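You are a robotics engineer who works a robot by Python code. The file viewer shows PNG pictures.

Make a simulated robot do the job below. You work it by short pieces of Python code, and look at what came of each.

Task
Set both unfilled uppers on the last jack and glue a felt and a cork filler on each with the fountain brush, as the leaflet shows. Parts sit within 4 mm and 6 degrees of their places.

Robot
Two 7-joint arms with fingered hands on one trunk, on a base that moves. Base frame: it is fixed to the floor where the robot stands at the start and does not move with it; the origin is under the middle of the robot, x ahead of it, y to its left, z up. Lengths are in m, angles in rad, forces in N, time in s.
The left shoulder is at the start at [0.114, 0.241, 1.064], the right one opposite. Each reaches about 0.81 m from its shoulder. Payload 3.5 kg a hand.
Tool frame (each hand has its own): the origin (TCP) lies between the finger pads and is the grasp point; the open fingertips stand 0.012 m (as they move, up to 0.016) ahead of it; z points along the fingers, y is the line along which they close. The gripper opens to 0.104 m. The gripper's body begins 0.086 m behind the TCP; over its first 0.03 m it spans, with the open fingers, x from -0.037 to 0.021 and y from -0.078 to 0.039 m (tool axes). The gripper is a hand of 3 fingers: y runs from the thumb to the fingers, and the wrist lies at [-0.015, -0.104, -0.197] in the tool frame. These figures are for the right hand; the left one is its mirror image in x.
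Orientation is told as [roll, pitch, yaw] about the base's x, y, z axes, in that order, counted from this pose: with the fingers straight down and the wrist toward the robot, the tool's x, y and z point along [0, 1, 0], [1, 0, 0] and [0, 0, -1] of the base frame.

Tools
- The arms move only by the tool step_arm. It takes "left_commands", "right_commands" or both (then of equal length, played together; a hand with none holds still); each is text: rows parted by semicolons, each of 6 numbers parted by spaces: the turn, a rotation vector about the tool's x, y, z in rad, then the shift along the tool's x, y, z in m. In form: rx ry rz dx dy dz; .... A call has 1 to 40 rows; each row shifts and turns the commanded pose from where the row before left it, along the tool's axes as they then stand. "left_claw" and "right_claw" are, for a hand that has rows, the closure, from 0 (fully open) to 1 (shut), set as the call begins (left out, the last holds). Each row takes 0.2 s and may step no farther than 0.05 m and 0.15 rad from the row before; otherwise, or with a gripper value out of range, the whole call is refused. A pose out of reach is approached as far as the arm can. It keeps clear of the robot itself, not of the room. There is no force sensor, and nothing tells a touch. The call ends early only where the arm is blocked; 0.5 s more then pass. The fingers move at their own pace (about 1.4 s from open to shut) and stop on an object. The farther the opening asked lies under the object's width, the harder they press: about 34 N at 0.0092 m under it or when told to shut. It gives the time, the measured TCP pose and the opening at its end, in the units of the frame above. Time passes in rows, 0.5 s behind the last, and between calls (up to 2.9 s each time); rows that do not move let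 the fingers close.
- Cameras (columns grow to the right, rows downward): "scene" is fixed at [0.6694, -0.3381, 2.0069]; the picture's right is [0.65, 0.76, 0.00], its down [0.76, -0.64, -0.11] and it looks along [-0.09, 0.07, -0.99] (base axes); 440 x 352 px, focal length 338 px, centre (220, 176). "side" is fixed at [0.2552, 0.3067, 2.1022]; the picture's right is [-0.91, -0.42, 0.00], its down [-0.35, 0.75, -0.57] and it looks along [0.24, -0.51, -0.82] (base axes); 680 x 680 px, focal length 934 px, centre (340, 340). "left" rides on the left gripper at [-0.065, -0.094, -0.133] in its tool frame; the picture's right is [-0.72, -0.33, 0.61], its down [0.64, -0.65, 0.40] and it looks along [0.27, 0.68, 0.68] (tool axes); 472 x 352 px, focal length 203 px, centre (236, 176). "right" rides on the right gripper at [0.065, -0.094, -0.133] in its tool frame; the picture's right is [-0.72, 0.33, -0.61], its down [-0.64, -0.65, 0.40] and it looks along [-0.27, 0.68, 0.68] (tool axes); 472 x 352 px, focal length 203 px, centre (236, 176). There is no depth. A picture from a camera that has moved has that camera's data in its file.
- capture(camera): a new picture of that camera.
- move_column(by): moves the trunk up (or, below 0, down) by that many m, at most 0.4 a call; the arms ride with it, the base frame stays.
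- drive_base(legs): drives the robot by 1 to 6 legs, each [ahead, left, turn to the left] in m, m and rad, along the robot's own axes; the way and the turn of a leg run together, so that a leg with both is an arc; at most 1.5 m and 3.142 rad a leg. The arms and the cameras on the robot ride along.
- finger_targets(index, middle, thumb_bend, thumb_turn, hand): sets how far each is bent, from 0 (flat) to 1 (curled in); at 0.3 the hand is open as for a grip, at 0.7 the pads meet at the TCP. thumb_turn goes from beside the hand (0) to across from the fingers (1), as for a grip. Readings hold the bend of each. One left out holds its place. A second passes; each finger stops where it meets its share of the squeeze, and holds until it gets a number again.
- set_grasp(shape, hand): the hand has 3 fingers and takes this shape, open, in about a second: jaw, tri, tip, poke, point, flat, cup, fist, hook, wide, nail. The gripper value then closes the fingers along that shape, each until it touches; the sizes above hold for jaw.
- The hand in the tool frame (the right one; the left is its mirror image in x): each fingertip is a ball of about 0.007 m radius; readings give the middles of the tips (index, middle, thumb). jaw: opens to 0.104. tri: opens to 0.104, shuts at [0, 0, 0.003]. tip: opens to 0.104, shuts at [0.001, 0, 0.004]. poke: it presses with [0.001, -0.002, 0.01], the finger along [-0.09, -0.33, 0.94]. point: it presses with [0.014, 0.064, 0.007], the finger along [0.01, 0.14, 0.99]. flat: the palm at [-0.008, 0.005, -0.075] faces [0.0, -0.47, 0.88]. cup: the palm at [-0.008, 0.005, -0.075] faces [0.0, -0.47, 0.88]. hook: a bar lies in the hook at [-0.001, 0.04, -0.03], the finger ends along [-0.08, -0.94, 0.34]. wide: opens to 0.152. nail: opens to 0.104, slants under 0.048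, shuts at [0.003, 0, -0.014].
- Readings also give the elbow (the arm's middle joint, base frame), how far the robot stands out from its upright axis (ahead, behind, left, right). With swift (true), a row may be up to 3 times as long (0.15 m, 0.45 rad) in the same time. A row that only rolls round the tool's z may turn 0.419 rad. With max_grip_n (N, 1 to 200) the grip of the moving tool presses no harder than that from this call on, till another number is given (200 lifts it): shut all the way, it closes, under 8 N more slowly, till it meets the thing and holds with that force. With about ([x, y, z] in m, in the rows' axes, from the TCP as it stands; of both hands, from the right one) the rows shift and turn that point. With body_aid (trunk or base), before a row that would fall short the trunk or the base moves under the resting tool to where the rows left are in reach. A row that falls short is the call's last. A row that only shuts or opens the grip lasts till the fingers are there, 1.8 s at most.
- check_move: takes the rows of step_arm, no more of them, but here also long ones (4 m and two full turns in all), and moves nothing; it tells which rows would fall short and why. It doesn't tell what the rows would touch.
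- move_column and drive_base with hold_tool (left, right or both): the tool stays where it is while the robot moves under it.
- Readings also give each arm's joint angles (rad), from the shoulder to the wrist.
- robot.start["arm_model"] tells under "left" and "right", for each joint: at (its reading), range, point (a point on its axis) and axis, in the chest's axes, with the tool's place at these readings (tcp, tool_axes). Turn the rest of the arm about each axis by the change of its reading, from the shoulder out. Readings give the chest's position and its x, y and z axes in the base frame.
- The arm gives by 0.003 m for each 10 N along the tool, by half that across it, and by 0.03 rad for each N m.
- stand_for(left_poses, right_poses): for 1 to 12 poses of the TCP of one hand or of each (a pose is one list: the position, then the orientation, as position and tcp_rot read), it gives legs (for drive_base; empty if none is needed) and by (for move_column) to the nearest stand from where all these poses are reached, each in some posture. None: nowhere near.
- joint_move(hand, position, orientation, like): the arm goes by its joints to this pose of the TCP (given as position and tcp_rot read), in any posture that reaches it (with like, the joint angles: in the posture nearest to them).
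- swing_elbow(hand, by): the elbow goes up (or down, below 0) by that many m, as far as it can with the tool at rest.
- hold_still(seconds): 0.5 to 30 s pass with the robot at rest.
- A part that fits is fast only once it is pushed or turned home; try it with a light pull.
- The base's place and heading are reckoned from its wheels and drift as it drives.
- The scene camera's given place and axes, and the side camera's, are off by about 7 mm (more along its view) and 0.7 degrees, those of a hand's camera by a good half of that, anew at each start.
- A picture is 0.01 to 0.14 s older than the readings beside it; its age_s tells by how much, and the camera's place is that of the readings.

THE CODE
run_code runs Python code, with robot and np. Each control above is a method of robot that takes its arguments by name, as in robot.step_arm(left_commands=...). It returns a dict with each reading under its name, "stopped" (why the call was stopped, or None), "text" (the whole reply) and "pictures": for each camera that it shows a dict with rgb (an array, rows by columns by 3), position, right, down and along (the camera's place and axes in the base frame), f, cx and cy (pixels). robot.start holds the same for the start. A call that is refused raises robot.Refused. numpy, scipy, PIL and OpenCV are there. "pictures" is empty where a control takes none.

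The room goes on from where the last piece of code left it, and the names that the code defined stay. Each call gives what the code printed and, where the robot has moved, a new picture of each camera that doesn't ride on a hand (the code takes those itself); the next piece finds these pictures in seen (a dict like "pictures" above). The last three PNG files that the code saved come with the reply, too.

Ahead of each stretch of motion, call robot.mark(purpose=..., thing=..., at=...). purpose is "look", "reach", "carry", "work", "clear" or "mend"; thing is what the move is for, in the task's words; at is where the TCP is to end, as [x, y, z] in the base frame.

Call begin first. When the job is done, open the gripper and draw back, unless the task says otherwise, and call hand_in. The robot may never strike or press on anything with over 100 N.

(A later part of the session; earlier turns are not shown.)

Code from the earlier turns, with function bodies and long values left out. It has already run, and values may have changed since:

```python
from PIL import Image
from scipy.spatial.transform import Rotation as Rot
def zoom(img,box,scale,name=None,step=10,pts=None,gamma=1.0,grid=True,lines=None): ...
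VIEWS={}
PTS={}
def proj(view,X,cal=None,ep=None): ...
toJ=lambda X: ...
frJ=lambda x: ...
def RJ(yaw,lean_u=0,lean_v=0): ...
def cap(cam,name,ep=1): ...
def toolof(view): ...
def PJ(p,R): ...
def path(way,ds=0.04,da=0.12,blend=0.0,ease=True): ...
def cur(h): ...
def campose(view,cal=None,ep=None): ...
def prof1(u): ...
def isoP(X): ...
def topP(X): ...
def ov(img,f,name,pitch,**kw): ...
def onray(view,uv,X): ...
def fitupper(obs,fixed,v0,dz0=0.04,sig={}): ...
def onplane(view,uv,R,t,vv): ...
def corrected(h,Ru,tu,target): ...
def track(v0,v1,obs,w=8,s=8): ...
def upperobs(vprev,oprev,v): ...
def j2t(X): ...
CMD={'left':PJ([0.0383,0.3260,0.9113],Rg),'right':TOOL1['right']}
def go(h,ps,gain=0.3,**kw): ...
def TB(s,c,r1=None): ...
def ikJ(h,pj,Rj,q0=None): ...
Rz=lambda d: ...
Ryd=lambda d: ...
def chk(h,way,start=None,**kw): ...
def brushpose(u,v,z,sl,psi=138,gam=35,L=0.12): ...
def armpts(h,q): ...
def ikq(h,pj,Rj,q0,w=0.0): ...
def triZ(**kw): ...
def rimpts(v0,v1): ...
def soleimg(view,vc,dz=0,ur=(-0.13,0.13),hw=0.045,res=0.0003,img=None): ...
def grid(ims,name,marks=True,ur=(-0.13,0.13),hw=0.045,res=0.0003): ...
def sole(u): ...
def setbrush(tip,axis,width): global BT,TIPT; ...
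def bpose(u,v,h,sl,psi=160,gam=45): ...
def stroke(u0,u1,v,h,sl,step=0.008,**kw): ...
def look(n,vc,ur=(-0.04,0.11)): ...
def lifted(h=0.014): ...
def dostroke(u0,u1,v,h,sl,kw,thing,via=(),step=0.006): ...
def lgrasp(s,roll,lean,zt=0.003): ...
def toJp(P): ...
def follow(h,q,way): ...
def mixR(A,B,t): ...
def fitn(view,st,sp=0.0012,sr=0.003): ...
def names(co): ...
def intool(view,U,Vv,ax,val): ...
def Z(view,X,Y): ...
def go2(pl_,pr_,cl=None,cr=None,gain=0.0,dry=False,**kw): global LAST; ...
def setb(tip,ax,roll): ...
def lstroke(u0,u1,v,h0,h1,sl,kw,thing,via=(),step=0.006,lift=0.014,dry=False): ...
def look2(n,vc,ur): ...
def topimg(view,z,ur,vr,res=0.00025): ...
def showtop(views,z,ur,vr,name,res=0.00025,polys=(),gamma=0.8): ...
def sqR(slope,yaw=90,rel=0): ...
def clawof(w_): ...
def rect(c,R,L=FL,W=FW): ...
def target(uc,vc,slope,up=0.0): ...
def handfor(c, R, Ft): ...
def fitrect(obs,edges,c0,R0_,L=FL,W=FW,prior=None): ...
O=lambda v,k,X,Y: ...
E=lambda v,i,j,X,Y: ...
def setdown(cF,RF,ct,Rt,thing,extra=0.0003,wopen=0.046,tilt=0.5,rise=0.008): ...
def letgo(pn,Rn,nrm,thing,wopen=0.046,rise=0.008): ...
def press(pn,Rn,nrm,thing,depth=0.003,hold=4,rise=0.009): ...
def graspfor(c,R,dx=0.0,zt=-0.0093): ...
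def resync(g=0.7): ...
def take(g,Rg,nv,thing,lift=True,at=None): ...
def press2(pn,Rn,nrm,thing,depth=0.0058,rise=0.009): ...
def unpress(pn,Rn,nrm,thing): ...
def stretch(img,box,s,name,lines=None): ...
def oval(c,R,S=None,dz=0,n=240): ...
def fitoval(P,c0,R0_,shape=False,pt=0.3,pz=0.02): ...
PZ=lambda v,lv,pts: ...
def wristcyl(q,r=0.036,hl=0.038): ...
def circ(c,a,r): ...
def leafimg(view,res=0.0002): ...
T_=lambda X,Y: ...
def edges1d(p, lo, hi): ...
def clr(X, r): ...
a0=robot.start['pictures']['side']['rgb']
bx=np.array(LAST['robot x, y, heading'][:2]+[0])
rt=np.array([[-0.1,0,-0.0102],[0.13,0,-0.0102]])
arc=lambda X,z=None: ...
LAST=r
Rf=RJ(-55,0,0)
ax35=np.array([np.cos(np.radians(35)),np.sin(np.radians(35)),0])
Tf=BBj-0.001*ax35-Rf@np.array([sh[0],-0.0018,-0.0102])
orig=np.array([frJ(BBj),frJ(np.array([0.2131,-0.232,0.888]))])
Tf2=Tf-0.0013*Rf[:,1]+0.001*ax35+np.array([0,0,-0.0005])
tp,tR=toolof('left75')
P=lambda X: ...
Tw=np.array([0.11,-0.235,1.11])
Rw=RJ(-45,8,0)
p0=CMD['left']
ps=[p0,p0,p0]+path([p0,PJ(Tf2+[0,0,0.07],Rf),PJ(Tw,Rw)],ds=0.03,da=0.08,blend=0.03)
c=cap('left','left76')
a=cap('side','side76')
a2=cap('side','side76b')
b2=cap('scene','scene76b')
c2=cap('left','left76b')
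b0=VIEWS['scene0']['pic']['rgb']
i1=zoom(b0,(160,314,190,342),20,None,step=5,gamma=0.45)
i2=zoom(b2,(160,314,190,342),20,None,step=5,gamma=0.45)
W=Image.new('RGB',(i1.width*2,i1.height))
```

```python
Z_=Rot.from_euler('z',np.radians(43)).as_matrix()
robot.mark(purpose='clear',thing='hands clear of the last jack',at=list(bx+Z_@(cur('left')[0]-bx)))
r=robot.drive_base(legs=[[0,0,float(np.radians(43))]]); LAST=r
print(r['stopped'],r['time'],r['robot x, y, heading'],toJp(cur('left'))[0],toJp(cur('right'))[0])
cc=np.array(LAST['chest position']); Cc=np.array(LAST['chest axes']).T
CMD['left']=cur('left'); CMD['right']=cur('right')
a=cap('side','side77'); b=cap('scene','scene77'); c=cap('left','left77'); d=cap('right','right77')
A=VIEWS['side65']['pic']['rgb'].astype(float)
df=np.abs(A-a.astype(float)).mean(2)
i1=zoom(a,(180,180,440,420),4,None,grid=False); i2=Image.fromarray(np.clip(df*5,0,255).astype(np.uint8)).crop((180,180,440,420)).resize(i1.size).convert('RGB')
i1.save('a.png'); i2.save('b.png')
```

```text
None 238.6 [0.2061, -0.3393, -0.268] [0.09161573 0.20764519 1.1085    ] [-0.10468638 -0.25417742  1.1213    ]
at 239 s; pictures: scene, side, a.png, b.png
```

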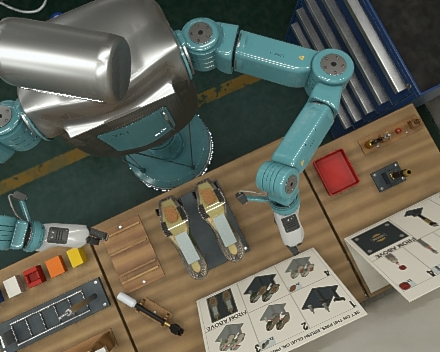

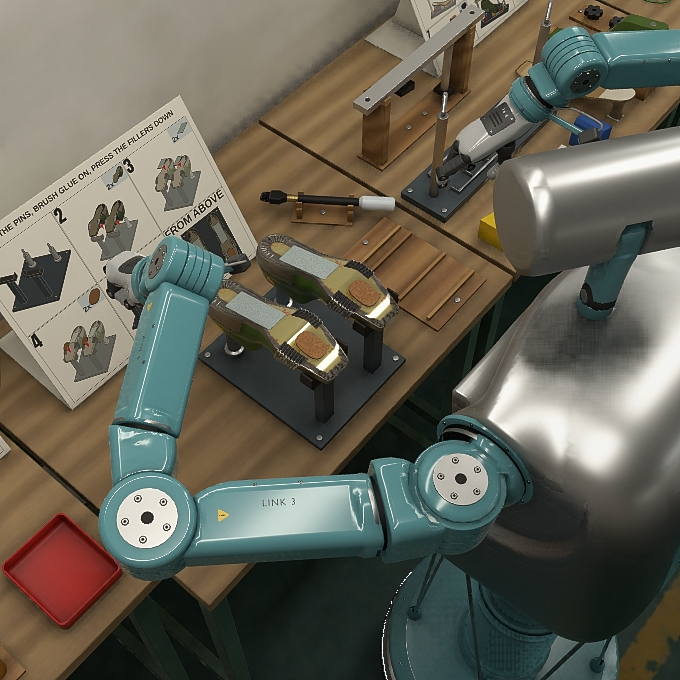

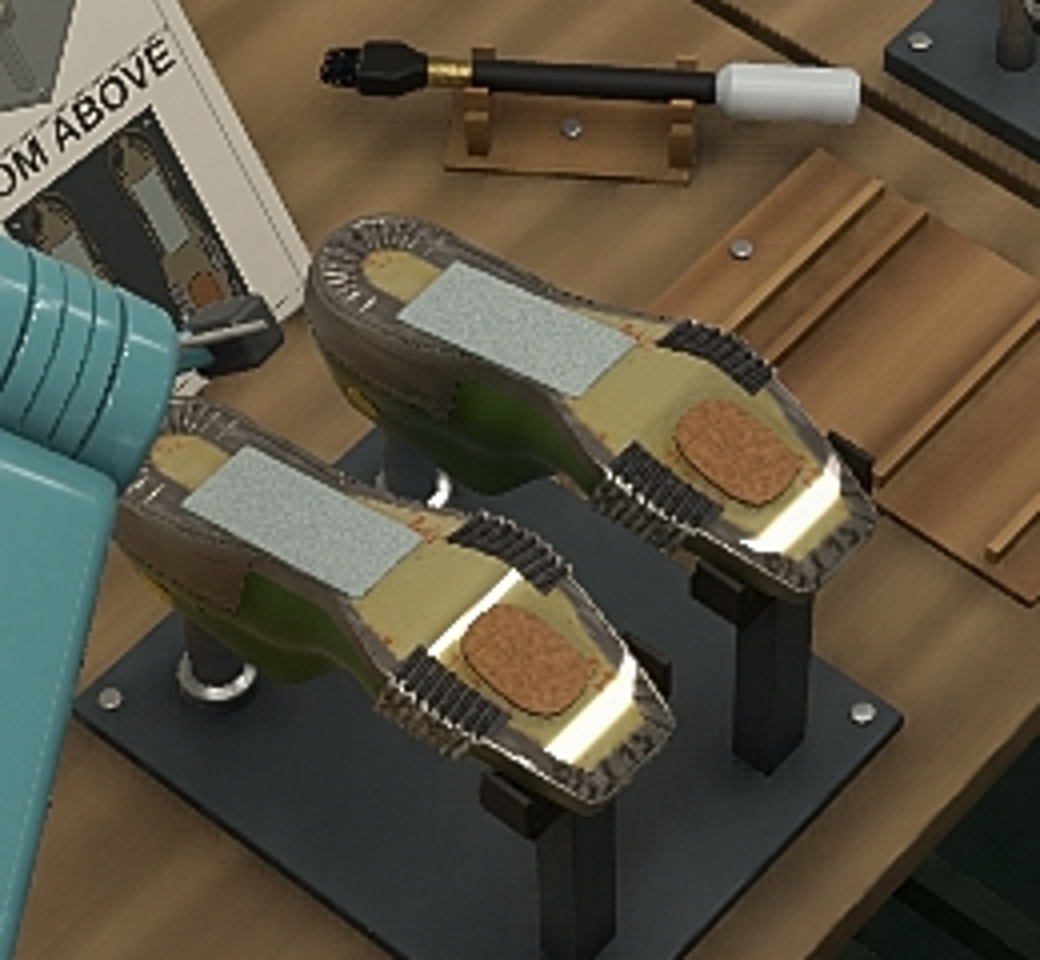

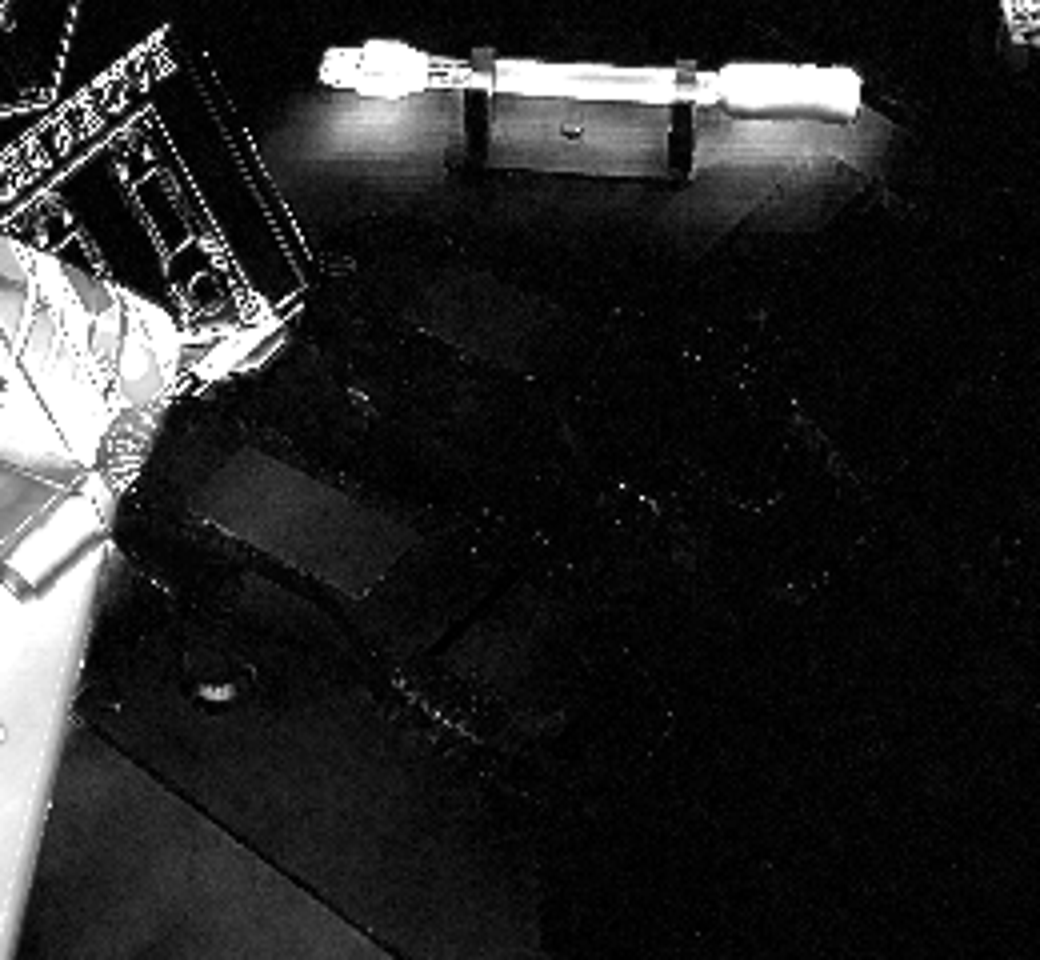

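```python
pL,RL=toJp(cur('left')); Te=np.array([-0.03,0.27,1.13])
robot.mark(purpose='clear',thing='hands open and clear of the last jack',at=list(frJ(Te)))
psL=path([CMD['left'],PJ(Te,RJ(-8,12,0))],ds=0.035,da=0.08)
psR=[CMD['right']]*len(psL)
r=go2(psL,psR,cl=0.0,cr=0.0)
print(LAST['left_opening'],LAST['right_opening'])
a=cap('side','side78'); b=cap('scene','scene78')
obs={k:proj('side0',PTS[k]) for k in ('LBL','LBR','LTR')}
o=track('side0','side78',obs,w=7,s=6)
for k in obs: print(k,(o[k]-obs[k]).round(1))
obs={k:proj('side17',PTS[k]) for k in PTS if k.startswith('j')}
o=track('side17','side78',obs,w=5,s=4); print({k:(o[k]-obs[k]).round(1).tolist() for k in obs})
df=np.abs(a0.astype(float)-a.astype(float)).mean(2); Image.fromarray(np.clip(df*4,0,255).astype(np.uint8)).resize((1020,1020)).save('a.png')
W=Image.new('RGB',(1760,704)); W.paste(Image.fromarray(b0).resize((880,704),Image.BICUBIC),(0,0)); W.paste(Image.fromarray(b).resize((880,704),Image.BICUBIC),(880,0)); W.save('b.png')
zoom(a,(150,180,420,460),4,'c.png',grid=False,gamma=0.85)
```

```text
stopped None t 239.9
left J [-0.0293  0.2701  1.1296] rpyJ [  1.8 -12.2  -8.3] open 0.0987 q [1.752, 1.511, -1.29, 2.414, 1.196, -1.216, 0.841] elbow [-0.351  0.499  1.232]
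right J [-0.1049 -0.2547  1.1212] rpyJ [-8.9 -4.8 61.6] open 0.101 q [1.892, 1.415, -1.401, 2.431, 1.763, -1.052, -0.061] elbow [-0.335 -0.57   1.239]
[0.2061, -0.3393, -0.269] [0.2449, -0.3481, 1.2227]
left err J mm [ 0.7  0.1 -0.4] deg [ 0.03 -0.33 -0.06]
right err J mm [-0.2 -0.6 -0.1] deg [0.16 0.05 0.01]
0.0987 0.101
LBL [-2.  -1.8]
LBR [-5.6  3. ]
LTR [-1. -1.]
{'jLh': [-0.2, 0.0], 'jLpLh': [-0.2, 0.2], 'jLpLt': [-0.2, 0.0], 'jLpRh': [0.0, 0.0], 'jLpRt': [0.0, 0.0], 'jLtL': [0.0, 0.0], 'jLtR': [0.0, 0.0], 'jRh': [0.0, 0.6], 'jRpLh': [0.4, 0.0], 'jRpLt': [0.2, 0.0], 'jRpRh': [0.2, 0.0], 'jRpRt': [0.2, -0.2], 'jRtL': [0.8, -0.2], 'jRtR': [0.4, -0.4]}
at 240 s; pictures: scene, side, a.png, b.png, c.png
```

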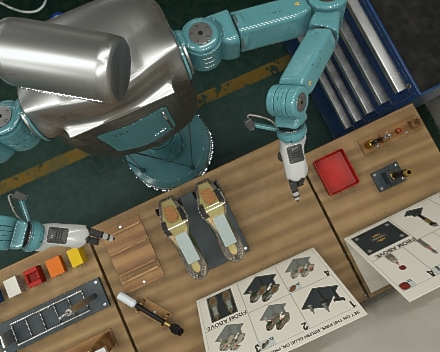

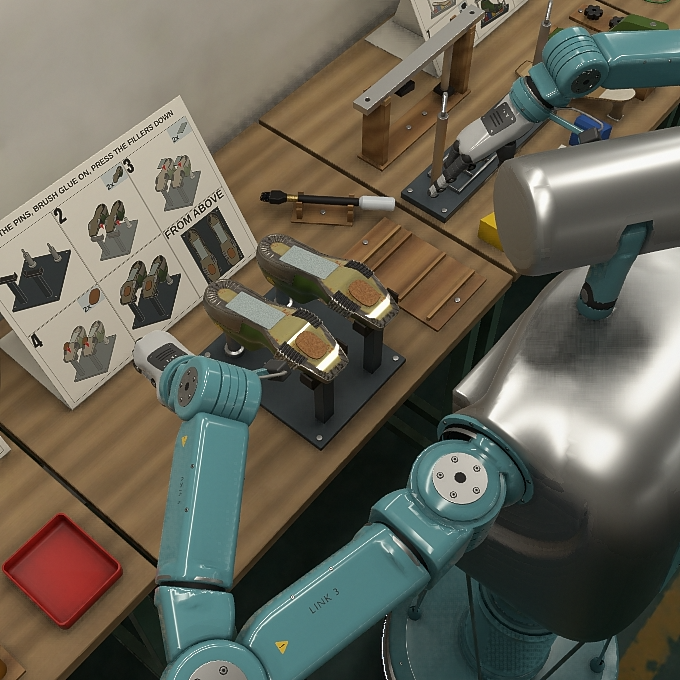

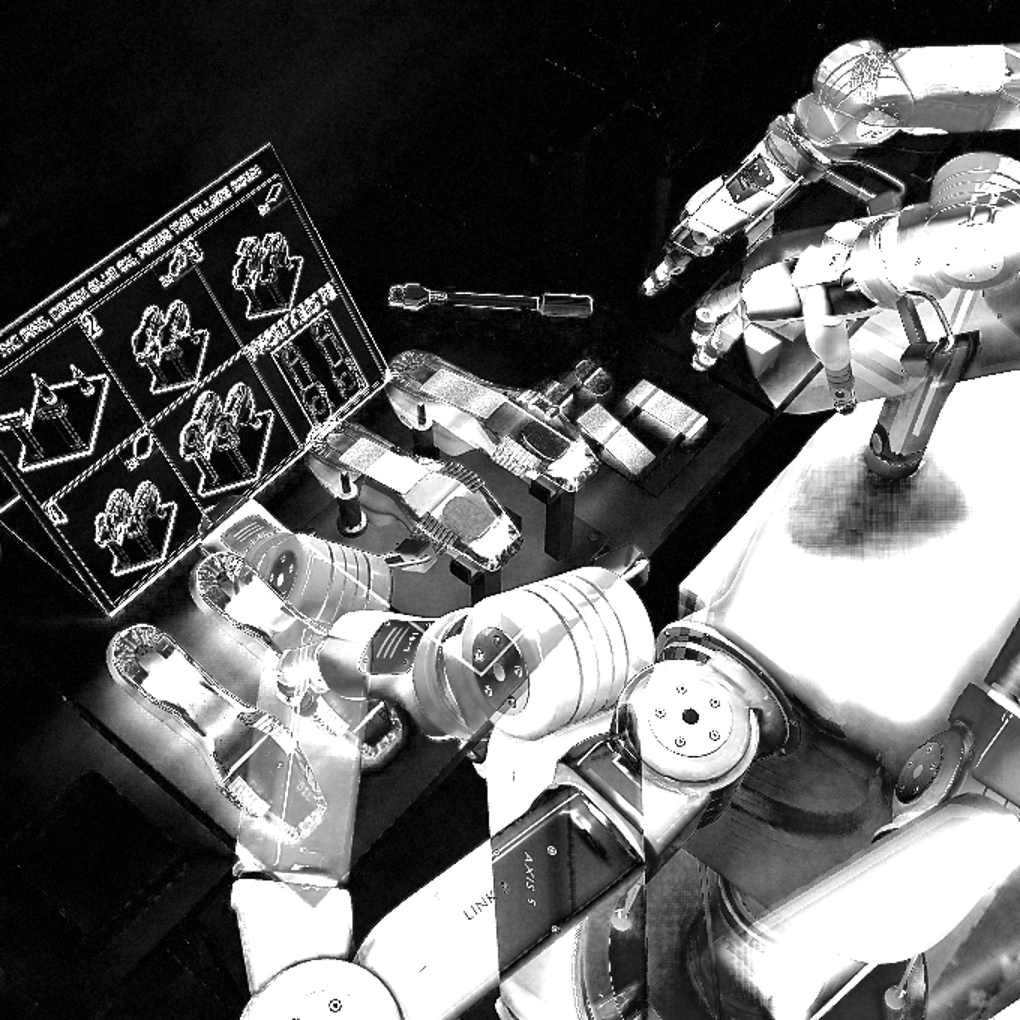

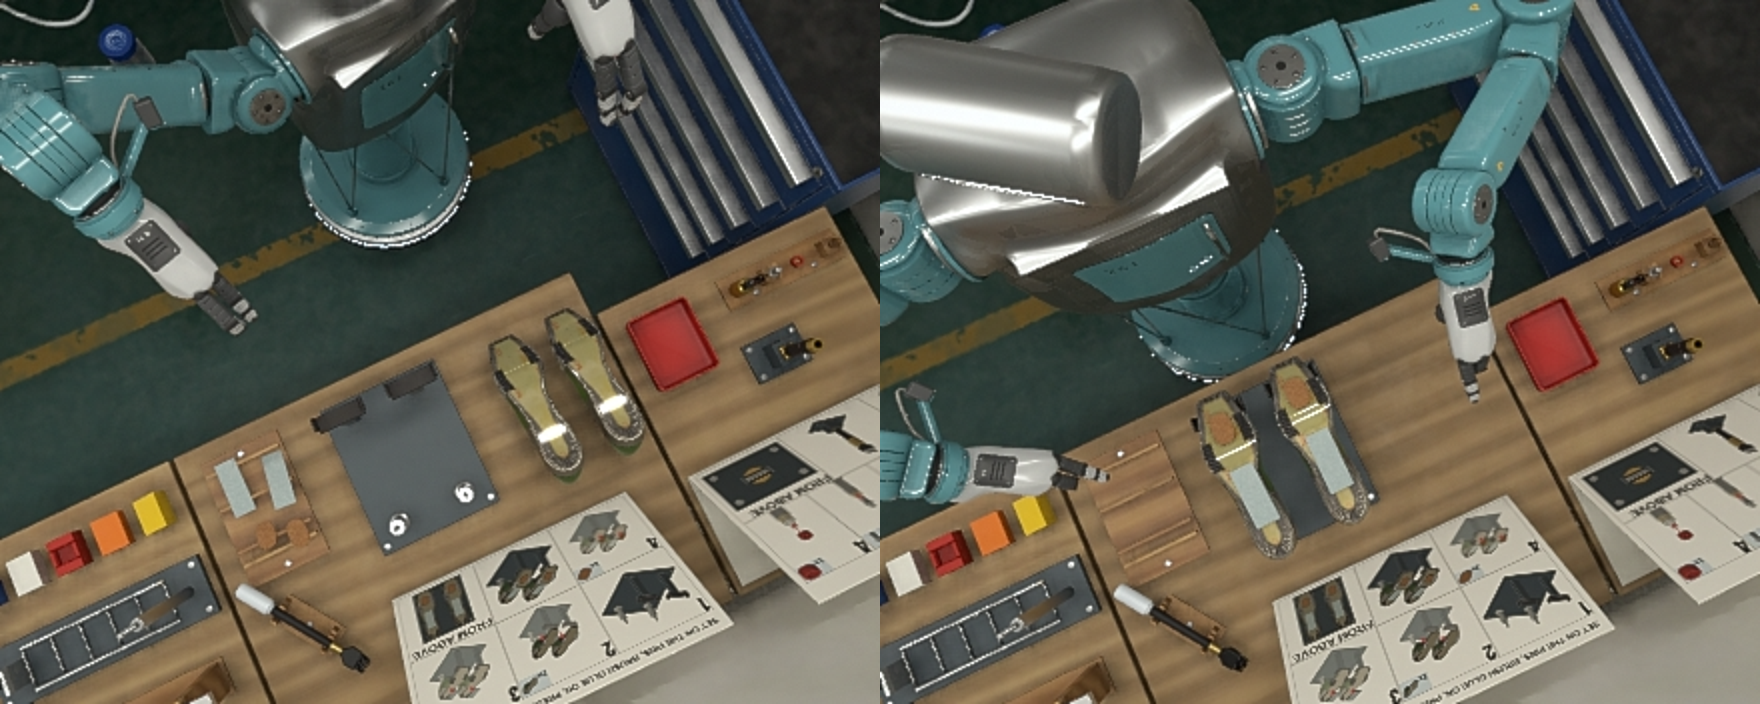

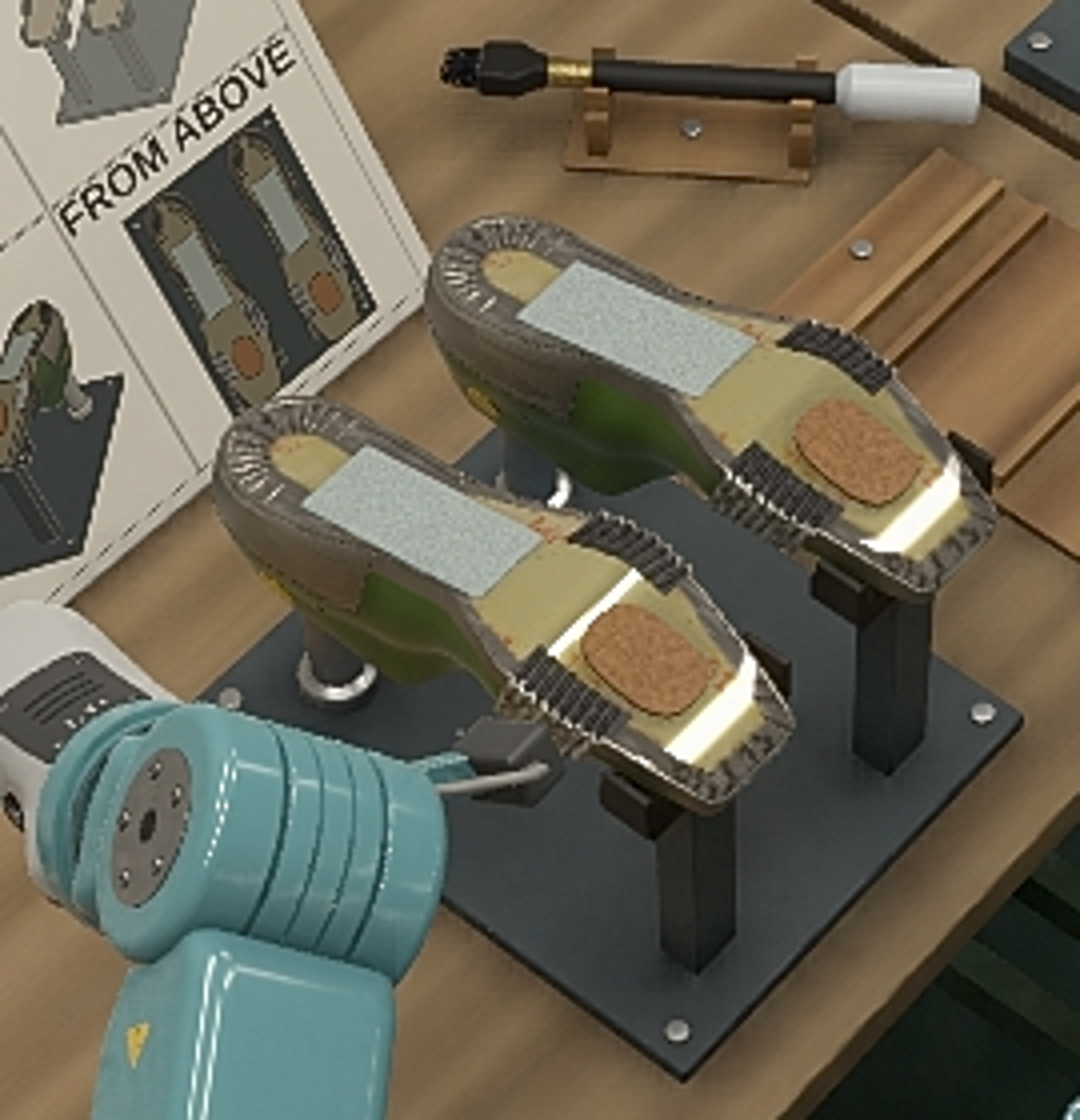

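Request:
hand_in()

```text
Handed in.
```

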